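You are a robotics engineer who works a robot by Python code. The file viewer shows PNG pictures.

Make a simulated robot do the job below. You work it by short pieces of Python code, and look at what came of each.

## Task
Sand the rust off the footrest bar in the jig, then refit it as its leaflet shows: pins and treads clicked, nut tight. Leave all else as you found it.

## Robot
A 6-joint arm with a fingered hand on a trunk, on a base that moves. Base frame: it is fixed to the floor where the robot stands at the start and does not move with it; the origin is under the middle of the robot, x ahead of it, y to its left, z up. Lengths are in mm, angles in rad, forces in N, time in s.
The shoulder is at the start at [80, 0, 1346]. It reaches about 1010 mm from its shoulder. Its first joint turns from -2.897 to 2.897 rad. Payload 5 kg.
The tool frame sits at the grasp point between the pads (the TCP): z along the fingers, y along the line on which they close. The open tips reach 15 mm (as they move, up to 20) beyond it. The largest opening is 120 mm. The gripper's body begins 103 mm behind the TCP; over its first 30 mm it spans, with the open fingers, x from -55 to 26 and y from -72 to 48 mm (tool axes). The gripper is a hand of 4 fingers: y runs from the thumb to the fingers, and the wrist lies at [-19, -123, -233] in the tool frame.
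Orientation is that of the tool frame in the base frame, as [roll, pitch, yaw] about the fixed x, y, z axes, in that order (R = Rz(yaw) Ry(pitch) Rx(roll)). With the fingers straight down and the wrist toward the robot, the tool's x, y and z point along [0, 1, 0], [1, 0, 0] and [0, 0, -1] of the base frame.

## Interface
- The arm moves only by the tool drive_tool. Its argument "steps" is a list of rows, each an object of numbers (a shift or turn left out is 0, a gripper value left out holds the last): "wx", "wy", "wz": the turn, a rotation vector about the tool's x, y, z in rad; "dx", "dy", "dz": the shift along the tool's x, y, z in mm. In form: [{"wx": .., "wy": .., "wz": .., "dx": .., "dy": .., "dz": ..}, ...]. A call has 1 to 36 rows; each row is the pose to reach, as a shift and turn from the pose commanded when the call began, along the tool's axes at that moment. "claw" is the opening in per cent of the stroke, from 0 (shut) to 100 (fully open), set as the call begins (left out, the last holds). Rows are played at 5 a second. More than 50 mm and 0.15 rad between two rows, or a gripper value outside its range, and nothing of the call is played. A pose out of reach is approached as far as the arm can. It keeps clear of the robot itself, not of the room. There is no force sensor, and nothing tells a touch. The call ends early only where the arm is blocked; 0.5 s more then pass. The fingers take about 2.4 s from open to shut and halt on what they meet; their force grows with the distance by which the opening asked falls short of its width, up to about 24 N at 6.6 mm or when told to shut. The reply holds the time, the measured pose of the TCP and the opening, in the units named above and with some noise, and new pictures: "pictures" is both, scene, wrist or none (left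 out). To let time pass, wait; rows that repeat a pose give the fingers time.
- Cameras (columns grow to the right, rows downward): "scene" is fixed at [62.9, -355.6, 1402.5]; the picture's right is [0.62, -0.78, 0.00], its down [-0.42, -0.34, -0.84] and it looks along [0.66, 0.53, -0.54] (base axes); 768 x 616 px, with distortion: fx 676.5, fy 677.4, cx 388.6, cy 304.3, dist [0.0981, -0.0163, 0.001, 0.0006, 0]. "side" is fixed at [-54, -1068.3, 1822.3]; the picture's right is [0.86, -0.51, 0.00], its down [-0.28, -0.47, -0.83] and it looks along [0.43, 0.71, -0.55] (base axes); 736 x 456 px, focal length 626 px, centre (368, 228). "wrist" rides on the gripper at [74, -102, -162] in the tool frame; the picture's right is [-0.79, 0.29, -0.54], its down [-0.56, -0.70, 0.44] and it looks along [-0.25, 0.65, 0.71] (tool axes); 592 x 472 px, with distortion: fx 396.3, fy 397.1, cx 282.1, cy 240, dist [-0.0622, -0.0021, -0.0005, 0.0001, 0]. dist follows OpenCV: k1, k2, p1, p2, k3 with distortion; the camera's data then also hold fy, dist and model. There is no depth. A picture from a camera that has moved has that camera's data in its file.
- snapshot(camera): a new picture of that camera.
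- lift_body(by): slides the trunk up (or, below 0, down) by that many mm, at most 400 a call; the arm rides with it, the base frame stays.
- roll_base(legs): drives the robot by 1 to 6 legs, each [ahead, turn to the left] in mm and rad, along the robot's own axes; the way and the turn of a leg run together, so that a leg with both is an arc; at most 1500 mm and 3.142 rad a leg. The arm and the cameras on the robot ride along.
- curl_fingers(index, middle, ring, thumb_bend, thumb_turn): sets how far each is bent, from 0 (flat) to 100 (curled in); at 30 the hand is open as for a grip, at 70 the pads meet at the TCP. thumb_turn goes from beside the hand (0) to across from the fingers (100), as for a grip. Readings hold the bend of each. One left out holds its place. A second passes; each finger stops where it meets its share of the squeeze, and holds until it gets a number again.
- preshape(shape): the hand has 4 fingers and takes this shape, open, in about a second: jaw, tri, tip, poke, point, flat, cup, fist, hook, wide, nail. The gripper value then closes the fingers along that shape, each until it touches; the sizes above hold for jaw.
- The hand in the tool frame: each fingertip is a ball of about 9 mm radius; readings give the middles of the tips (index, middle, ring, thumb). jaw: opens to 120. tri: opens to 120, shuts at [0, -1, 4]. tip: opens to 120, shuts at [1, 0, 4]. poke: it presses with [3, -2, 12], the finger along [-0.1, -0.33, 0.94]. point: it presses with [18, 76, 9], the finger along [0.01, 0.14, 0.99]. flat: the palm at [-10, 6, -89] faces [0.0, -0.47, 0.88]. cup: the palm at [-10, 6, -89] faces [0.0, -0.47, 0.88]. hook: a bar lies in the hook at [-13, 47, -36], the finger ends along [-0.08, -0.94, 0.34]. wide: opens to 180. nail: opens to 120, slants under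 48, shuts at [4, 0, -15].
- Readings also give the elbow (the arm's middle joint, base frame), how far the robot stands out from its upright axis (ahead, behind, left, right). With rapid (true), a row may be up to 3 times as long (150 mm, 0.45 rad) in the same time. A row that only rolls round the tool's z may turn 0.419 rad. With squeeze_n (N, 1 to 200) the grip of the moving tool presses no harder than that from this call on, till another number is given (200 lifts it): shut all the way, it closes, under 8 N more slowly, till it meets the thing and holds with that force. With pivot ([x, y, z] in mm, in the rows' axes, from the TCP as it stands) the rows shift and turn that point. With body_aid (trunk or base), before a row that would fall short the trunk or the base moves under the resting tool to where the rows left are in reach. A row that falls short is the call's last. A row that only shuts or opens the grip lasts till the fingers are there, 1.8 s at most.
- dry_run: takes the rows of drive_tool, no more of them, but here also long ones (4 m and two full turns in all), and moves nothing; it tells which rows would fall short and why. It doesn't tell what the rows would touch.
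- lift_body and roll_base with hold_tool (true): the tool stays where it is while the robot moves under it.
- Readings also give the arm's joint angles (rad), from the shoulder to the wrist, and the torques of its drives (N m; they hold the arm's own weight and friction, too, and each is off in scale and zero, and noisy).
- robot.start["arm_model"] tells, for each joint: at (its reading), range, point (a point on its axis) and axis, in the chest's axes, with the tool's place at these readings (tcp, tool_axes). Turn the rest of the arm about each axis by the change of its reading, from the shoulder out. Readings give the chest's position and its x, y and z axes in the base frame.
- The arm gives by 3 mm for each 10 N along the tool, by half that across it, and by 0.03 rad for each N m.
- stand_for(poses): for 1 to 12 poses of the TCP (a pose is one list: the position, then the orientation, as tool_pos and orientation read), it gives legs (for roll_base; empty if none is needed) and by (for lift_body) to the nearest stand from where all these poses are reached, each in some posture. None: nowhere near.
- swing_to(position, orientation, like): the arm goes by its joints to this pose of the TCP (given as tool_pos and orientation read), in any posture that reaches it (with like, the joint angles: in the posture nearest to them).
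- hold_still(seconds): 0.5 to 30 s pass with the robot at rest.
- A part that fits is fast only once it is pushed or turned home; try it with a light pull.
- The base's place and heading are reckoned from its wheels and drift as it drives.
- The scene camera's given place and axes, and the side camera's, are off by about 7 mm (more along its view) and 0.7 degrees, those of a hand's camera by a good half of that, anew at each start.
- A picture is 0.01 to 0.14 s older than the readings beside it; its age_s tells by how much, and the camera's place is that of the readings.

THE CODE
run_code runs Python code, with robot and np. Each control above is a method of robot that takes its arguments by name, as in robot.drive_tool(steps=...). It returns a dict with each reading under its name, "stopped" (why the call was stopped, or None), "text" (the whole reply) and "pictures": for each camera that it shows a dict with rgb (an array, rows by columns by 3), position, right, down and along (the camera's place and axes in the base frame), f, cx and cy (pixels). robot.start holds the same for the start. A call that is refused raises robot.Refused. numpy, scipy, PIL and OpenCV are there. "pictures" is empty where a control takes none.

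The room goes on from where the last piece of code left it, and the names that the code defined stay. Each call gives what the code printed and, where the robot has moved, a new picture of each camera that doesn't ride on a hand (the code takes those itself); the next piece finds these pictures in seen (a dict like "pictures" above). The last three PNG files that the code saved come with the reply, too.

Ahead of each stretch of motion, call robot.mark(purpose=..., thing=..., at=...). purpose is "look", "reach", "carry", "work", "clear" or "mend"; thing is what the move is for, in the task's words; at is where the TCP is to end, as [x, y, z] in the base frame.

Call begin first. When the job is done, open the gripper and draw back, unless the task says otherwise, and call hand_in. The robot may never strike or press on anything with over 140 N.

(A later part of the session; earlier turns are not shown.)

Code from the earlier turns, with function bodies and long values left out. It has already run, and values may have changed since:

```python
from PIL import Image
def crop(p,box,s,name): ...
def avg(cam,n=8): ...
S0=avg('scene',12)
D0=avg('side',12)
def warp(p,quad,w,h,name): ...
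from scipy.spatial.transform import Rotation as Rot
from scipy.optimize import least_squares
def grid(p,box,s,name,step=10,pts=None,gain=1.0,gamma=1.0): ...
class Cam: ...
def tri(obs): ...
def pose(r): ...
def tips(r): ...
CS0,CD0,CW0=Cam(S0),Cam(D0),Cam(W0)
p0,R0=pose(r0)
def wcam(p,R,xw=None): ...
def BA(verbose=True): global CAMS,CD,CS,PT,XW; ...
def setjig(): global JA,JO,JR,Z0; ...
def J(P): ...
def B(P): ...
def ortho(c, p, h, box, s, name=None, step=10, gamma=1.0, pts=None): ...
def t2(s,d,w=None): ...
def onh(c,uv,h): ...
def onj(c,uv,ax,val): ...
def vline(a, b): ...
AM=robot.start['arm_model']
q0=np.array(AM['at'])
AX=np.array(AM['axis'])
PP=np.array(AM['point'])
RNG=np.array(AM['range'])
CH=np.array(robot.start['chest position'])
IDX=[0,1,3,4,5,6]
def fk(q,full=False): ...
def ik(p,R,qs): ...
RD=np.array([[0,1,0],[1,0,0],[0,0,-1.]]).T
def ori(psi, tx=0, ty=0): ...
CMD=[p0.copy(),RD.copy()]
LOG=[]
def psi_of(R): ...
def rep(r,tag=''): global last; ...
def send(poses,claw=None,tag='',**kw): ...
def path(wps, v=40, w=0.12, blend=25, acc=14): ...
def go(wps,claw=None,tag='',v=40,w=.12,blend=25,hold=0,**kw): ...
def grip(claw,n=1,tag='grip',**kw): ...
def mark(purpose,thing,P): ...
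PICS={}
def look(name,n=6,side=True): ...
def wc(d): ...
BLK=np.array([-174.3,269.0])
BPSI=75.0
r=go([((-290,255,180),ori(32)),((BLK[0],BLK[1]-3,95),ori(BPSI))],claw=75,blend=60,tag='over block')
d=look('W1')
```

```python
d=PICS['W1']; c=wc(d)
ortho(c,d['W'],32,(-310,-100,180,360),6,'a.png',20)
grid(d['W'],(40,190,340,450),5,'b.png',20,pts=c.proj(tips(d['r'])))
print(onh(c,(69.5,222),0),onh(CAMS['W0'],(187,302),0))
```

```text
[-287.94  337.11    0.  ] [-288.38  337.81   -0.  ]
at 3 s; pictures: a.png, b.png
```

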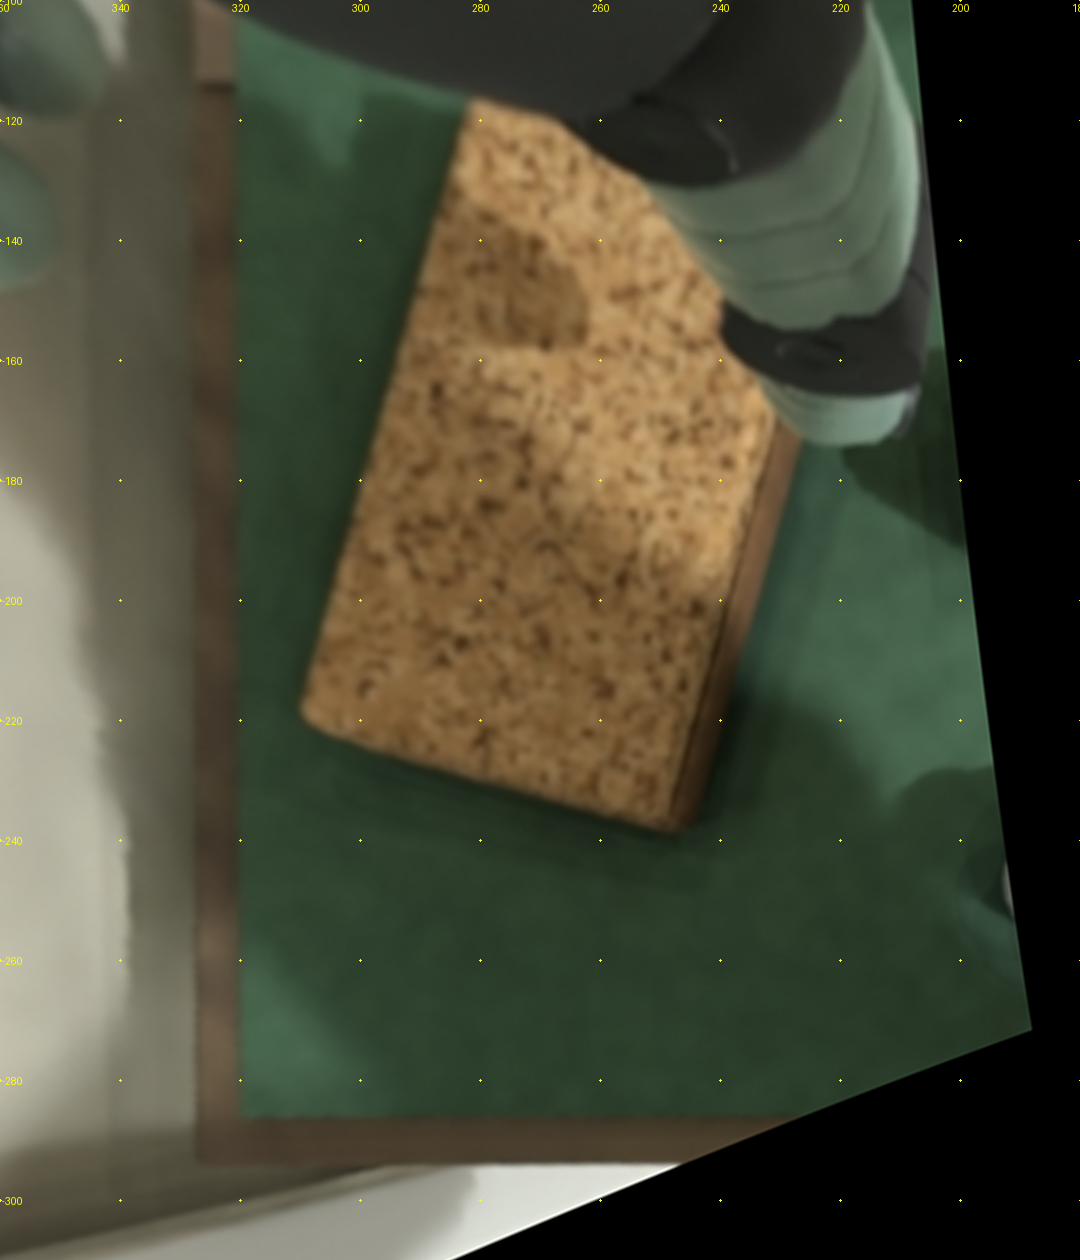

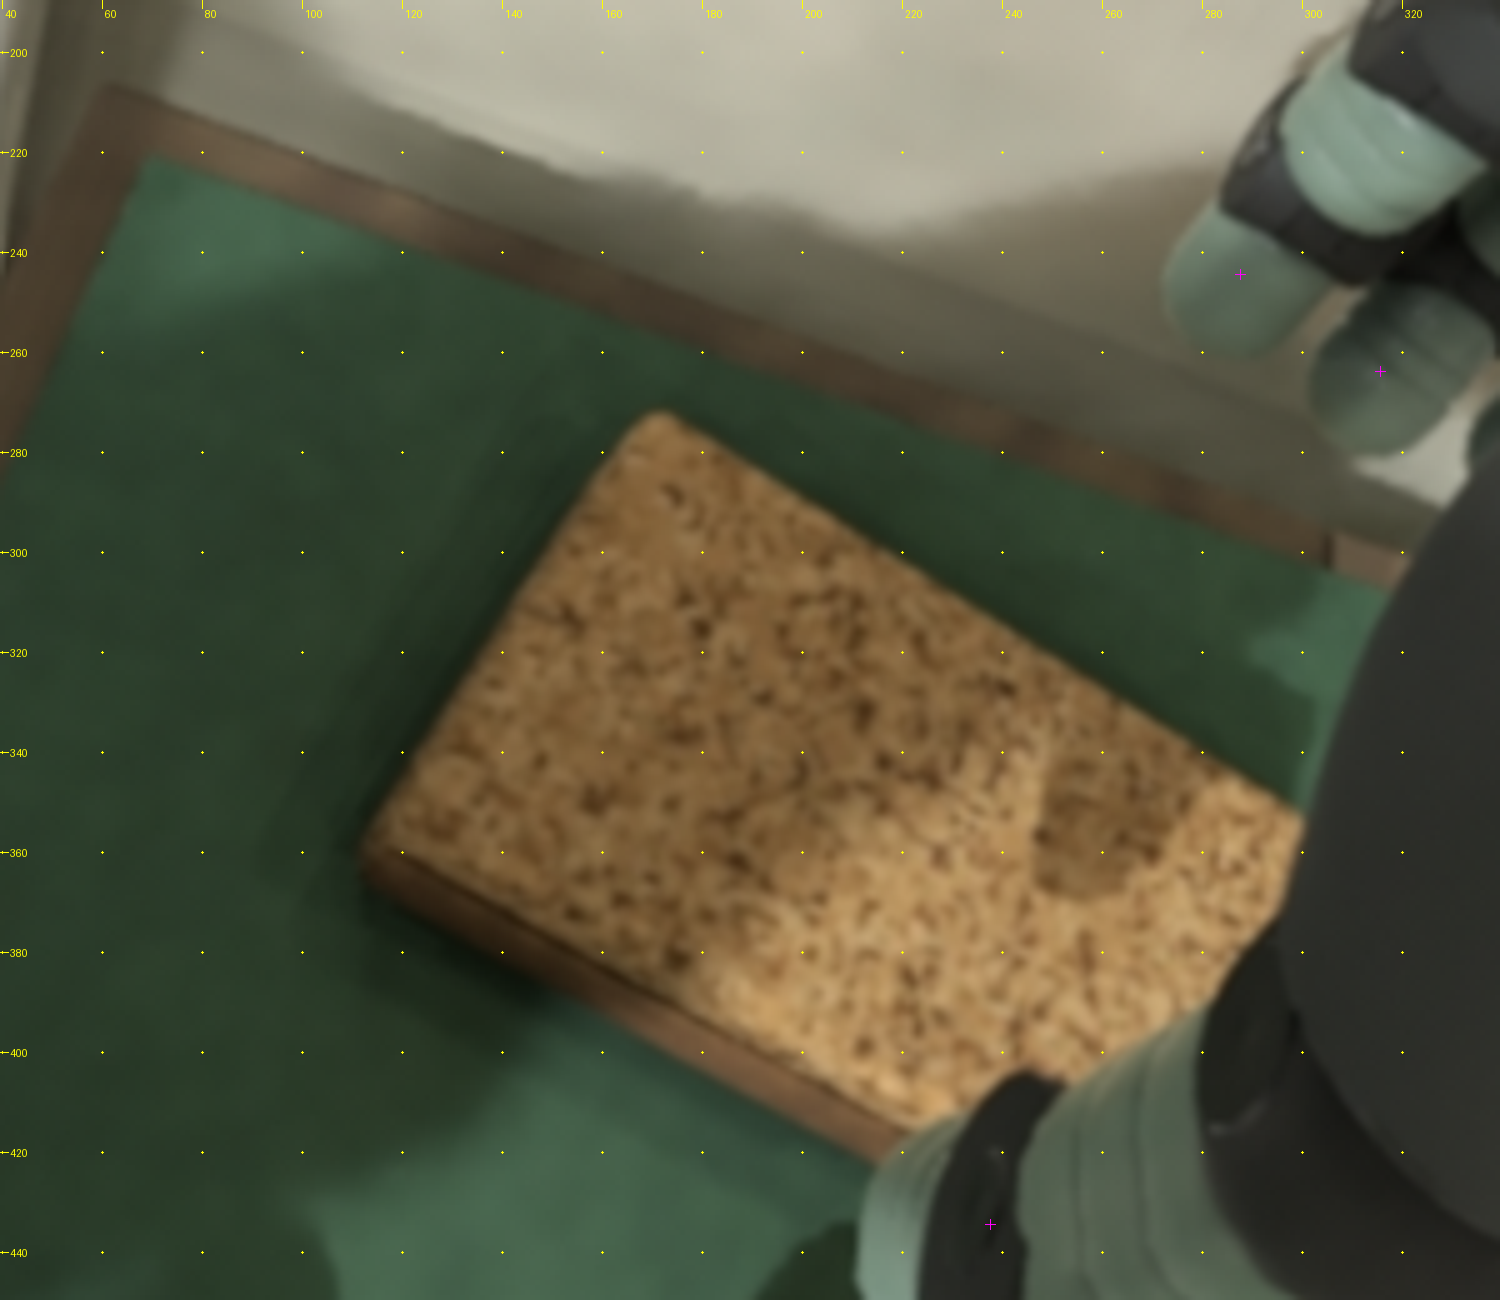

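```python
BLK=np.array([-176.3,264.2])
r=go([((BLK[0],BLK[1]+.5,60),ori(BPSI)),((BLK[0],BLK[1]+.5,21.5),ori(BPSI),15)],claw=68,tag='at block')
r=grip(0,2)
d=look('W2'); Image.fromarray(d['W']['rgb']).resize((1184,944),Image.LANCZOS).save('a.png')
crop(d['D'],(280,170,400,270),8,'b.png')
print(r['joint torques'])
```

```text
at block t 4.3 J [-177.14  263.74   21.31] psi 75.1 err [-0.84 -0.96 -0.19] rot(mrad) [ 1.6  6.  -1. ] w 81.5 stop None
grip t 6.0 J [-177.21  263.53   21.31] psi 75.1 err [-0.91 -1.17 -0.19] rot(mrad) [ 1.6  4.  -1. ] w 54.6 stop None
 tips [[8.0, 35.1, 5.2], [-13.4, 35.5, 5.6], [-36.0, 34.4, 0.0], [1.1, -40.4, 3.2]] bend [52.0, 53.0, 54.0, 52.0, 100.0]
[2.89, 26.93, -1.87, 10.44, 1.21, 1.03, 0.0]
at 6 s; pictures: scene, side, a.png, b.png
```

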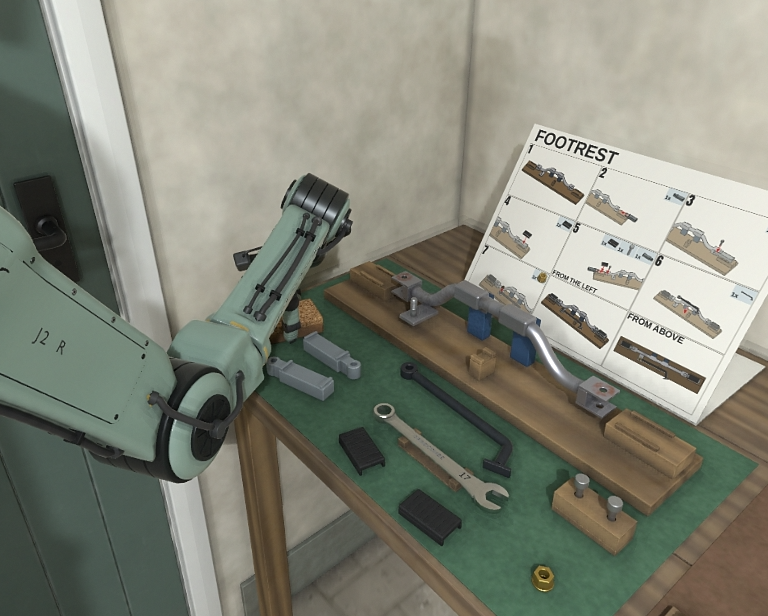

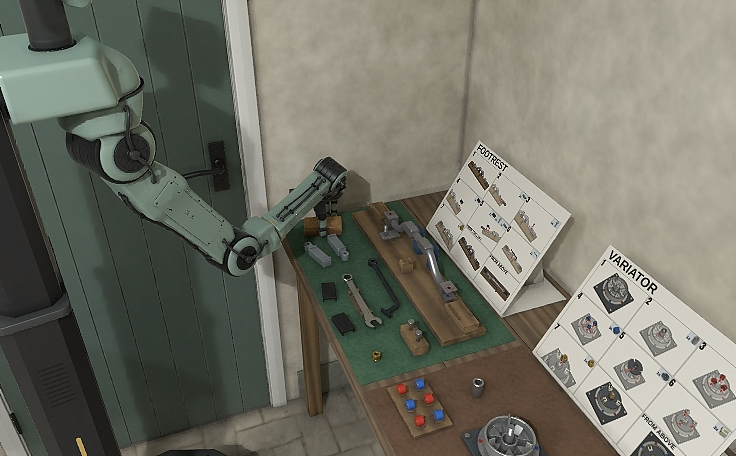

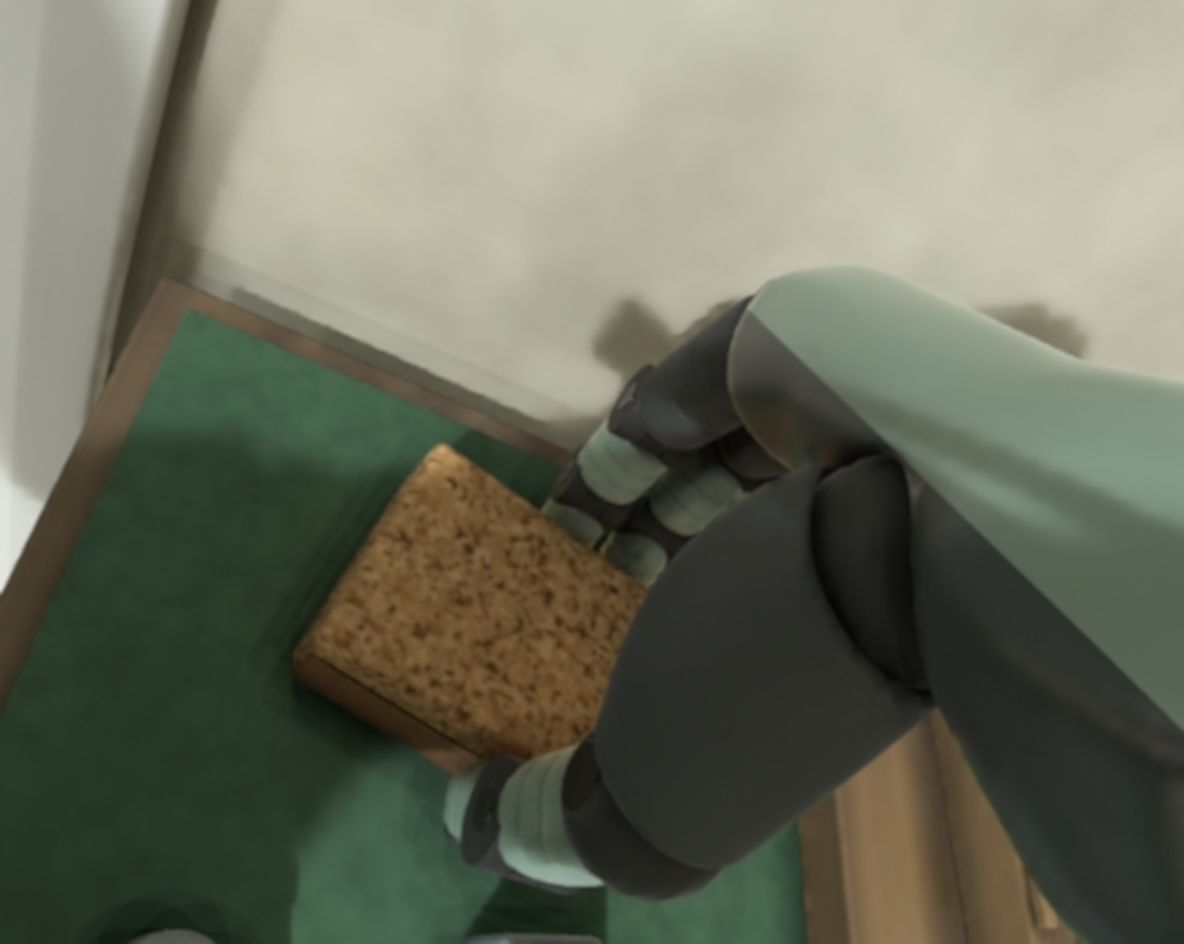

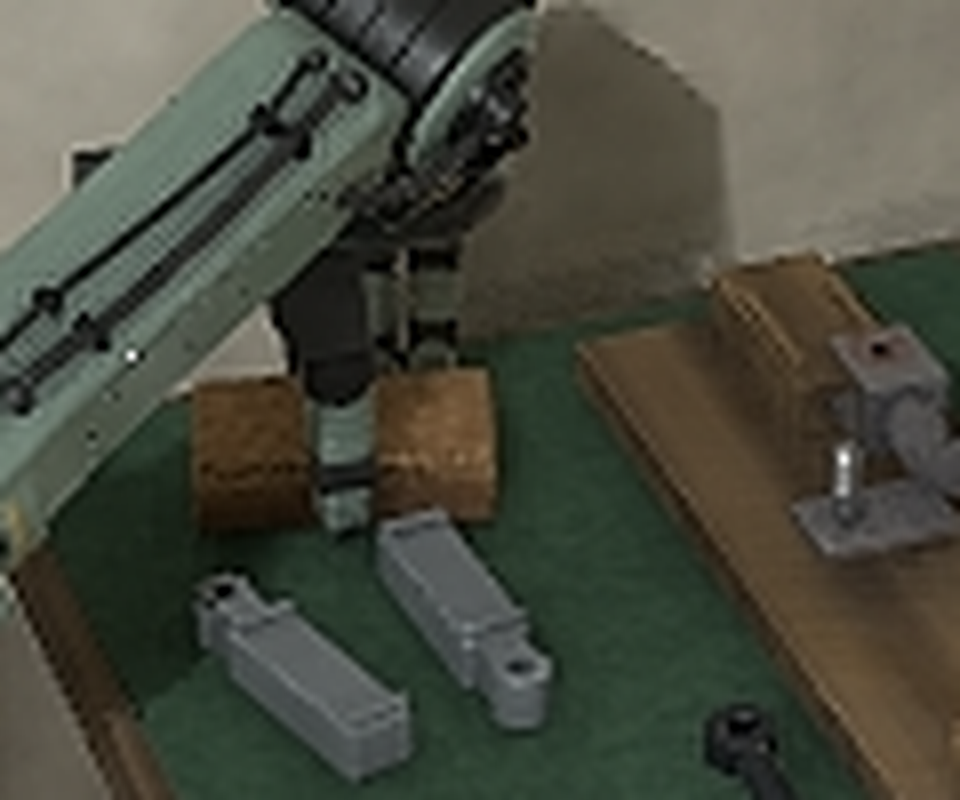

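```python
for uv in [(577,385),(570,381.5),(563,376),(556,367),(548,354),(540,340),(533,331),(417,291),(424,297),(432,300),(440,297),(448,291)]: print(uv,onj(CS,uv,0,0))
print('clevisR top',[onh(CS,uv,67.3).round(1) for uv in[(592.8,375.2),(619.6,390),(606,400.6),(578.6,385.6)]])
print('clevisL top',[onh(CS,uv,67.3).round(1) for uv in[(405,270.5),(421,280),(407.5,286),(391,276.7)]])
mark('carry','sanding block',(1.3,187,88))
r=go([((BLK[0],BLK[1],105),ori(BPSI),25),((-20,196,112),ori(61)),((1.3,187,97),ori(60),15)],blend=50,tag='over L')
d=look('W3'); Image.fromarray(d['W']['rgb']).resize((1184,944),Image.LANCZOS).save('a.png')
crop(d['S'],(330,200,490,340),7,'b.png')
print(r['joint torques'],r['fingertips'])
```

```text
(577, 385) [   0.   -146.46   52.3 ]
(570, 381.5) [   0.  -136.    51.5]
(563, 376) [   0.   -124.83   53.66]
(556, 367) [   0.   -112.59   61.07]
(548, 354) [  0.   -97.76  73.67]
(540, 340) [  0.   -82.57  87.83]
(533, 331) [  0.   -69.93  95.48]
(417, 291) [  0.   150.12  54.85]
(424, 297) [  0.   134.19  51.38]
(432, 300) [  0.   116.74  54.26]
(440, 297) [  0.   100.48  67.38]
(448, 291) [ 0.   85.19 85.07]
clevisR top [array([  14.3, -157.1,   67.3]), array([  14.5, -194.9,   67.3]), array([ -15.4, -195.6,   67.3]), array([ -16.7, -157.8,   67.3])]
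clevisL top [array([ 14.4, 193.9,  67.3]), array([ 13.2, 155.5,  67.3]), array([-15.4, 155.8,  67.3]), array([-15.9, 193.6,  67.3])]
over L t 8.6 J [  1.45 186.59  97.21] psi 60.2 err [ 0.15 -0.41  0.21] rot(mrad) [ 2.6  1.  -2.8] w 52.0 stop None
[2.66, 34.37, -2.09, 10.79, 1.05, 0.94, 0.04] [[8.0, 35.1, 5.2], [-13.4, 35.5, 5.6], [-34.5, 33.7, 0.3], [1.4, -39.9, 3.0]]
at 9 s; pictures: scene, side, a.png, b.png
```

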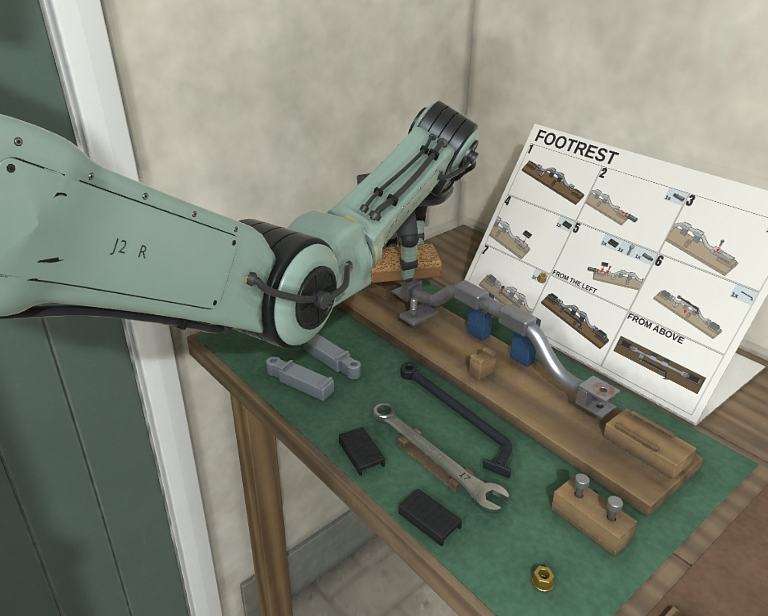

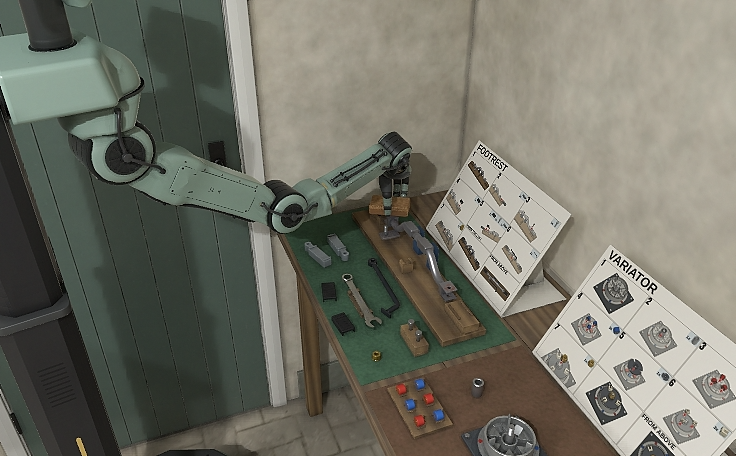

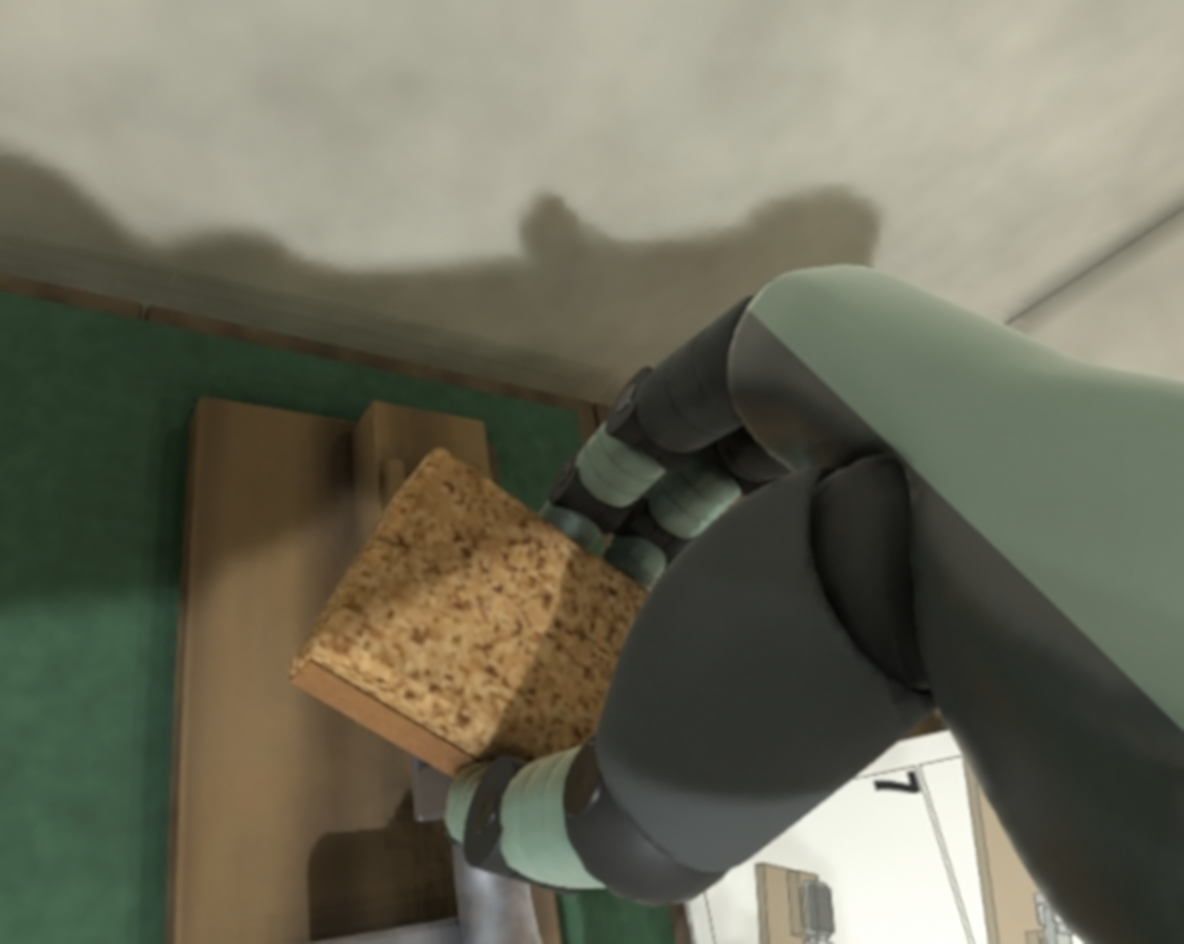

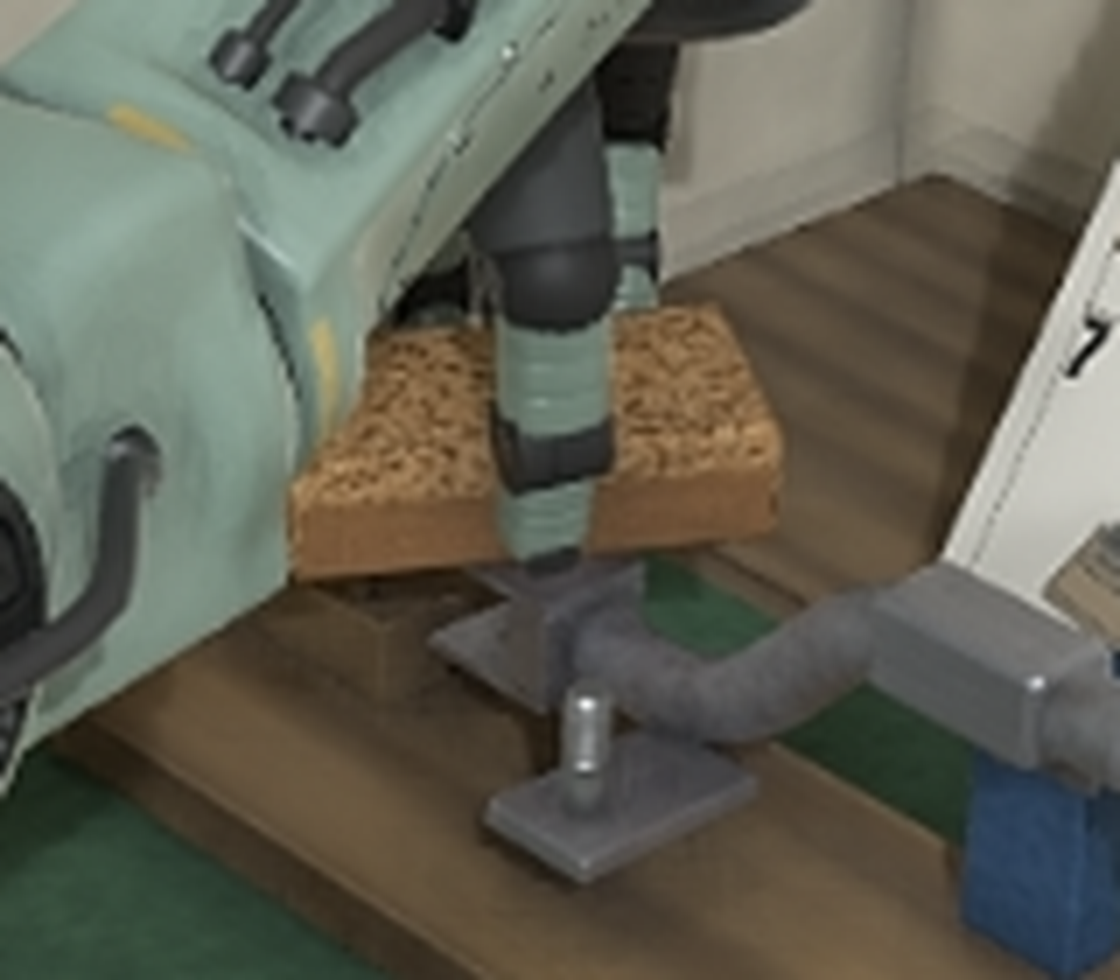

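```python
mark('work','rust on the footrest bar',(1.3,183,88))
r=go([((1.3,183,85),ori(60),5)],tag='press L')
print(r['joint torques'],r['fingertips'])
d=look('W4',side=False); crop(d['S'],(330,200,490,340),7,'b.png')
```

```text
press L t 9.5 J [  1.07 181.65  87.61] psi 60.2 err [-0.23 -1.35  2.61] rot(mrad) [-2.6  0.  -2.8] w 52.0 stop None
[3.05, 31.97, -1.75, 9.68, 0.7, 0.66, -0.06] [[8.0, 35.1, 5.2], [-13.4, 35.5, 5.6], [-34.5, 33.7, 0.3], [1.4, -39.9, 3.0]]
at 10 s; pictures: scene, side, b.png
```

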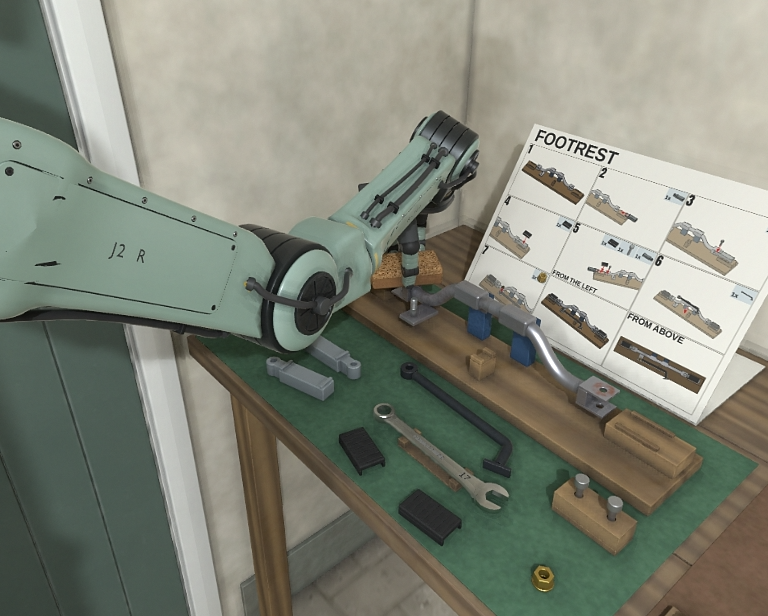

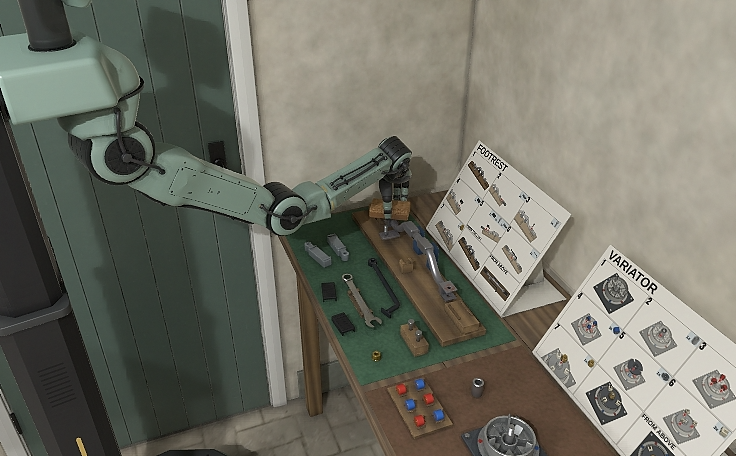

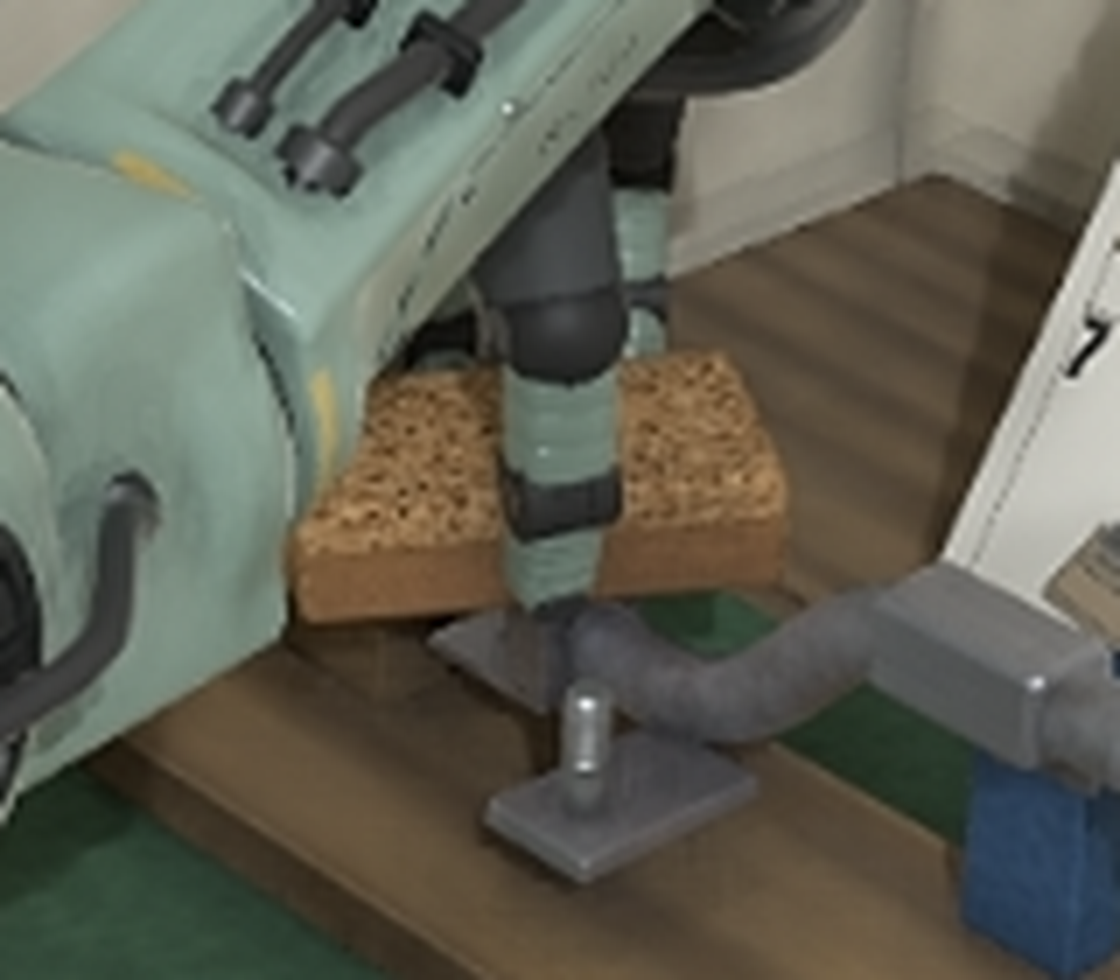

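```python
def sand(c,psi,h,amp=16,n=36,per=6,side=0,tag='sand'):
    R=ori(psi); P=B((c[0],c[1],h)); ps=[]
    for i in range(1,n+1):
        a=2*np.pi*i/per
        ps.append((P+R@np.array([amp*np.sin(a)/np.sin(np.pi/3),side*np.sin(a/3),0]),R))
    r=send(ps,tag=tag); print(r['joint torques'],r['fingertips']); return r
r=sand((1.3,183),60,83.5)
d=look('W5',side=False); crop(d['S'],(330,200,490,340),7,'b.png')
Image.fromarray(d['W']['rgb']).resize((1184,944),Image.LANCZOS).save('a.png')
```

```text
sand t 17.1 J [  2.47 180.57  85.91] psi 60.2 err [ 1.17 -2.43  2.41] rot(mrad) [ 0.6 -4.  -2.8] w 52.6 stop None
[1.97, 29.83, -1.83, 7.9, 0.87, 0.4, 0.01] [[6.9, 33.6, 4.9], [-13.2, 33.5, 3.0], [-34.5, 33.7, 0.3], [1.0, -40.4, 2.8]]
at 17 s; pictures: scene, side, b.png, a.png
```

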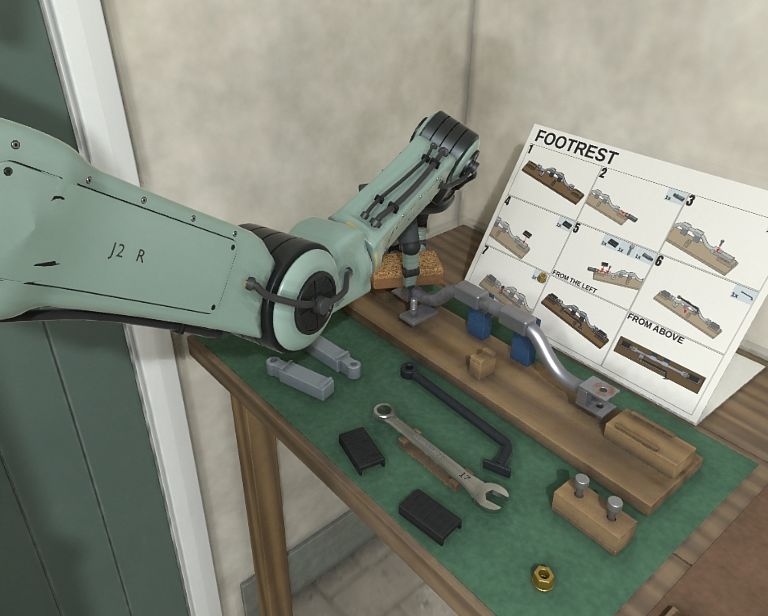

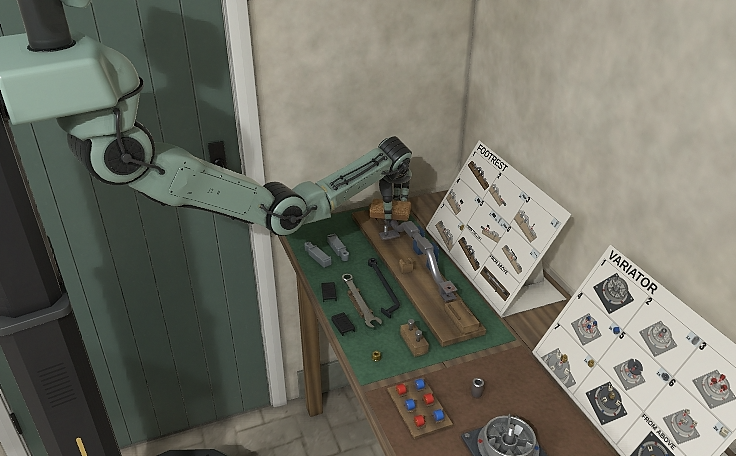

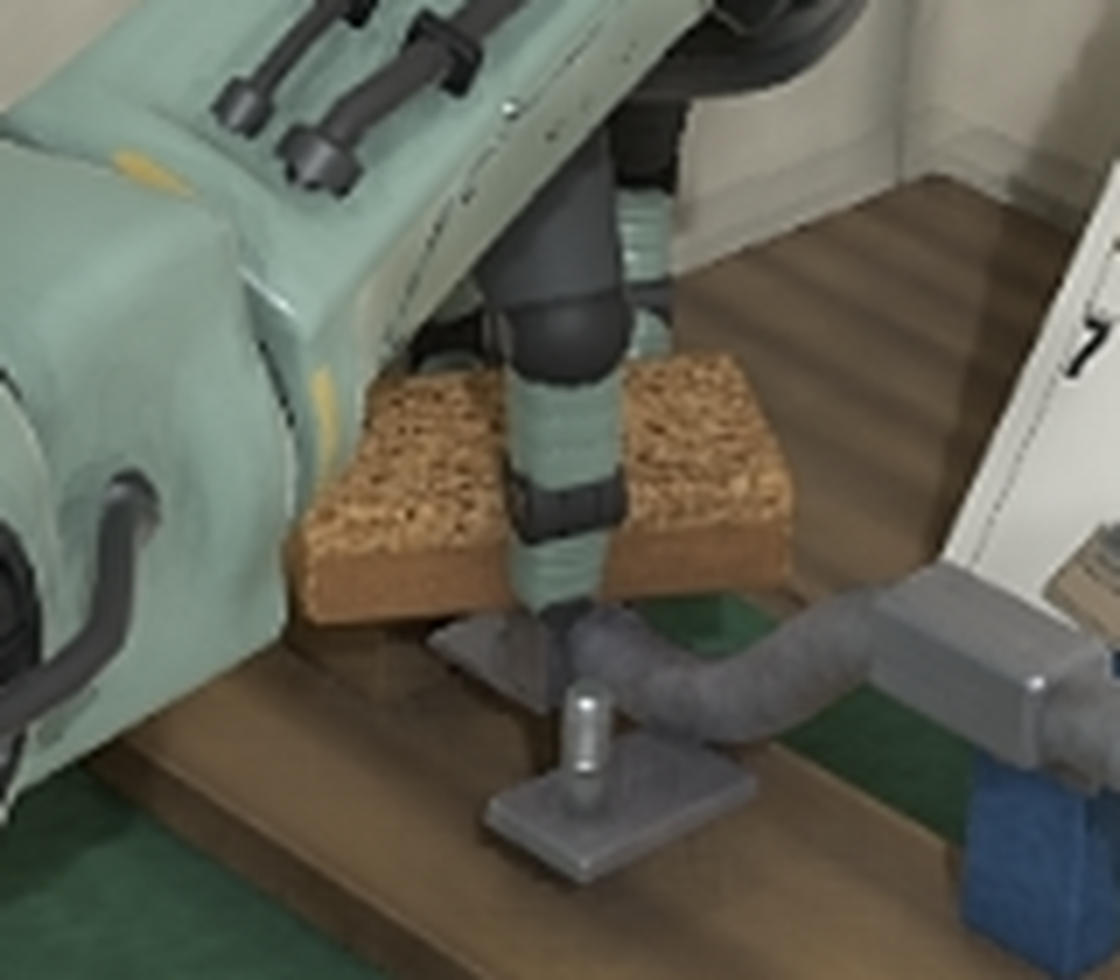

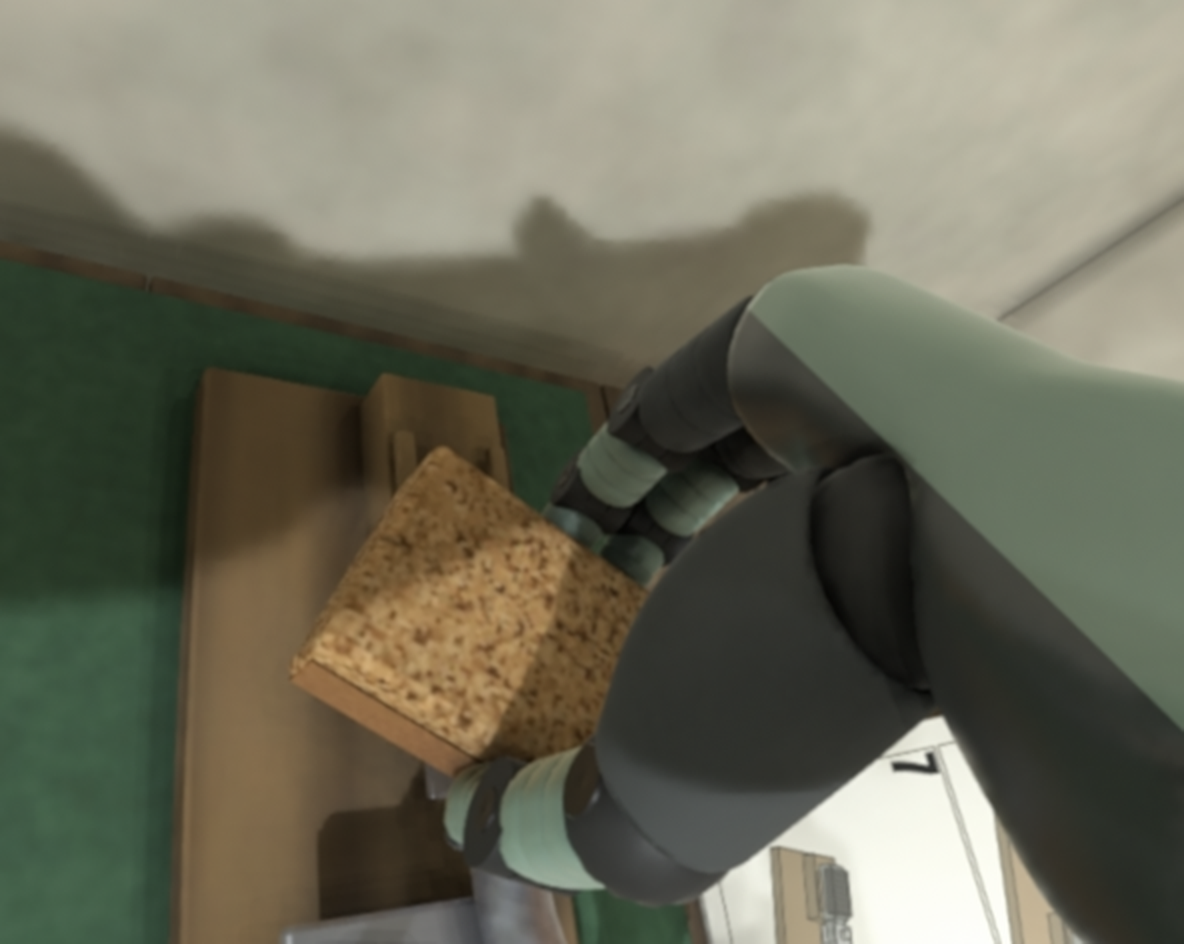

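```python
mark('carry','sanding block',(1.3,-177,88))
r=go([((1.3,183,140),ori(60),25),((-5,90,158),ori(60)),((-5,-90,158),ori(60)),((1.3,-177,135),ori(60)),((1.3,-177,95),ori(60),20)],blend=45,tag='over R')
d=look('W6',n=10); 
a=Image.fromarray(S0['rgb']).crop((385,262,430,305)).resize((720,688),Image.BICUBIC); b=Image.fromarray(d['S']['rgb']).crop((385,262,430,305)).resize((720,688),Image.BICUBIC)
def pair(ims,name):
    o=Image.new('RGB',(sum(i.width for i in ims),max(i.height for i in ims))); x=0
    for i in ims: o.paste(i,(x,0)); x+=i.width
    o.save(name)
pair([a,b],'b.png')
Image.fromarray(d['W']['rgb']).resize((1184,944),Image.LANCZOS).save('a.png')
print(r['joint torques'])
```

```text
over R t 20.5 J [   0.45 -178.1    94.31] psi 60.0 err [-0.85 -1.1  -0.69] rot(mrad) [-0.6  2.  -0.8] w 52.5 stop None
[2.38, 32.66, -2.2, 10.34, 1.47, 0.47, -0.01]
at 21 s; pictures: scene, side, b.png, a.png
```

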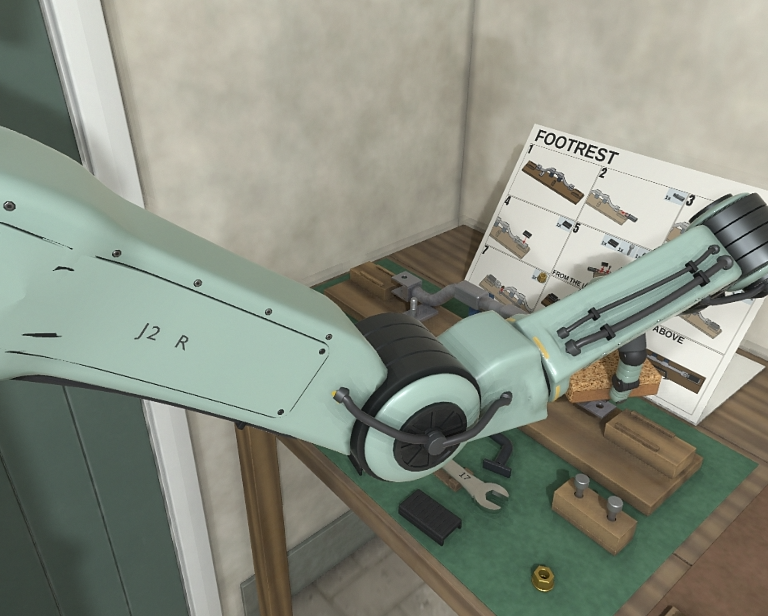

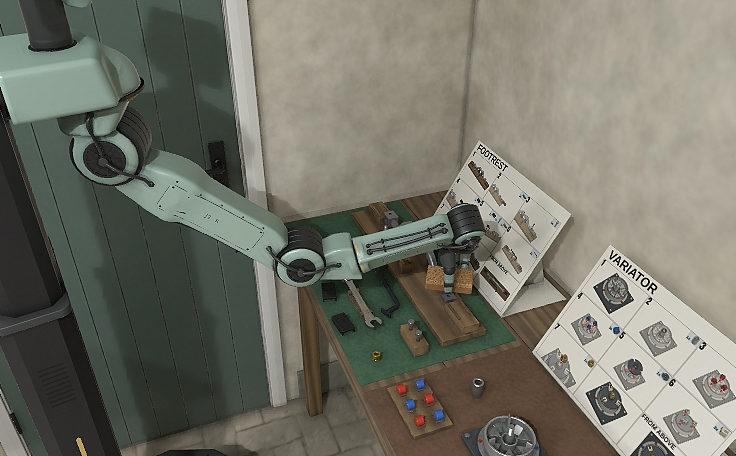

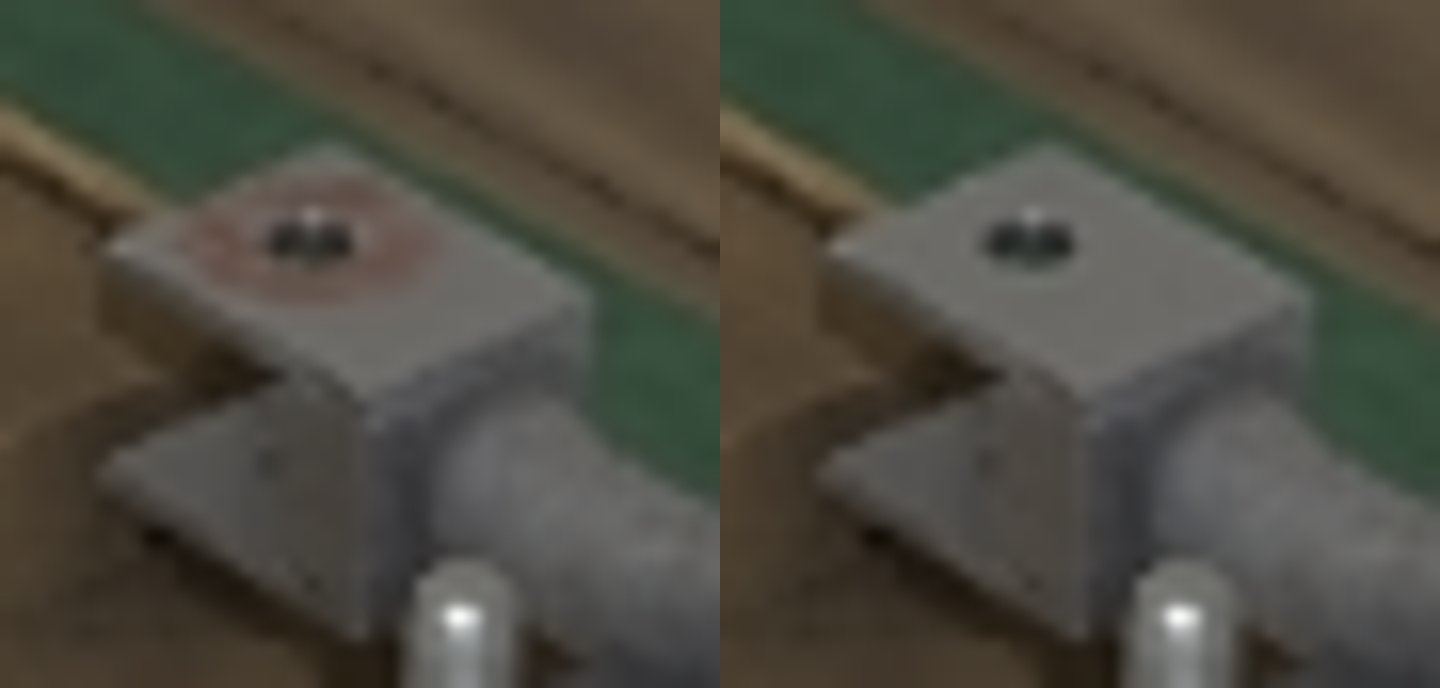

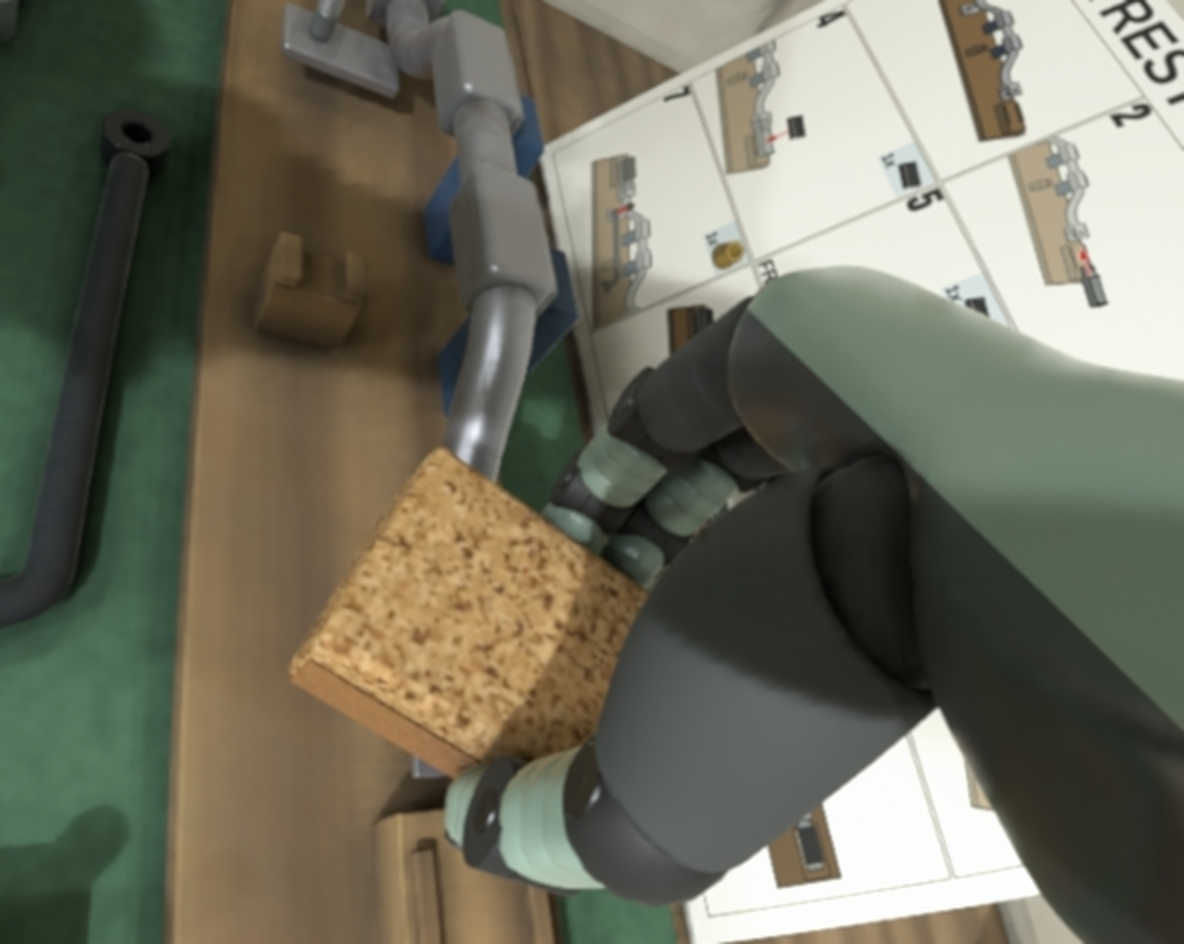

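```python
mark('work','rust on the footrest bar',(1.3,-177,86))
r=go([((1.3,-177,84.5),ori(60),6)],tag='press R')
r=sand((1.3,-177),60,83.7)
mark('carry','sanding block',(BLK[0],BLK[1],22))
r=go([((-5,-175,125),ori(60),25),((-110,-60,140),ori(63)),((-135,40,135),ori(66))],blend=50,tag='way back')
d=look('W7',n=10)
box=(570,368,626,422)
pair([Image.fromarray(x['rgb']).crop(box).resize((728,702),Image.BICUBIC) for x in (S0,d['S'])],'b.png')
box=(432,275,464,305)
pair([Image.fromarray(x['rgb']).crop(box).resize((640,600),Image.BICUBIC) for x in (D0,d['D'])],'c.png')
Image.fromarray(d['W']['rgb']).resize((1184,944),Image.LANCZOS).save('a.png')
```

```text
press R t 21.4 J [   1.82 -178.38   85.81] psi 60.0 err [ 0.52 -1.38  1.31] rot(mrad) [-0.6  0.  -0.8] w 52.7 stop None
sand t 29.0 J [   2.2  -178.82   85.81] psi 60.1 err [ 0.9  -1.82  2.11] rot(mrad) [-0.4 -5.  -1.8] w 51.5 stop None
[2.48, 28.8, -2.14, 7.89, 1.08, 0.1, 0.0] [[7.3, 33.7, 3.7], [-13.7, 33.9, 5.3], [-36.0, 34.0, 1.4], [-0.5, -40.8, 2.8]]
way back t 31.4 J [-135.71   40.12  134.21] psi 65.7 err [-0.71  0.12 -0.79] rot(mrad) [ 4.6 -2.   5.9] w 51.3 stop None
at 31 s; pictures: scene, side, b.png, c.png, a.png
```

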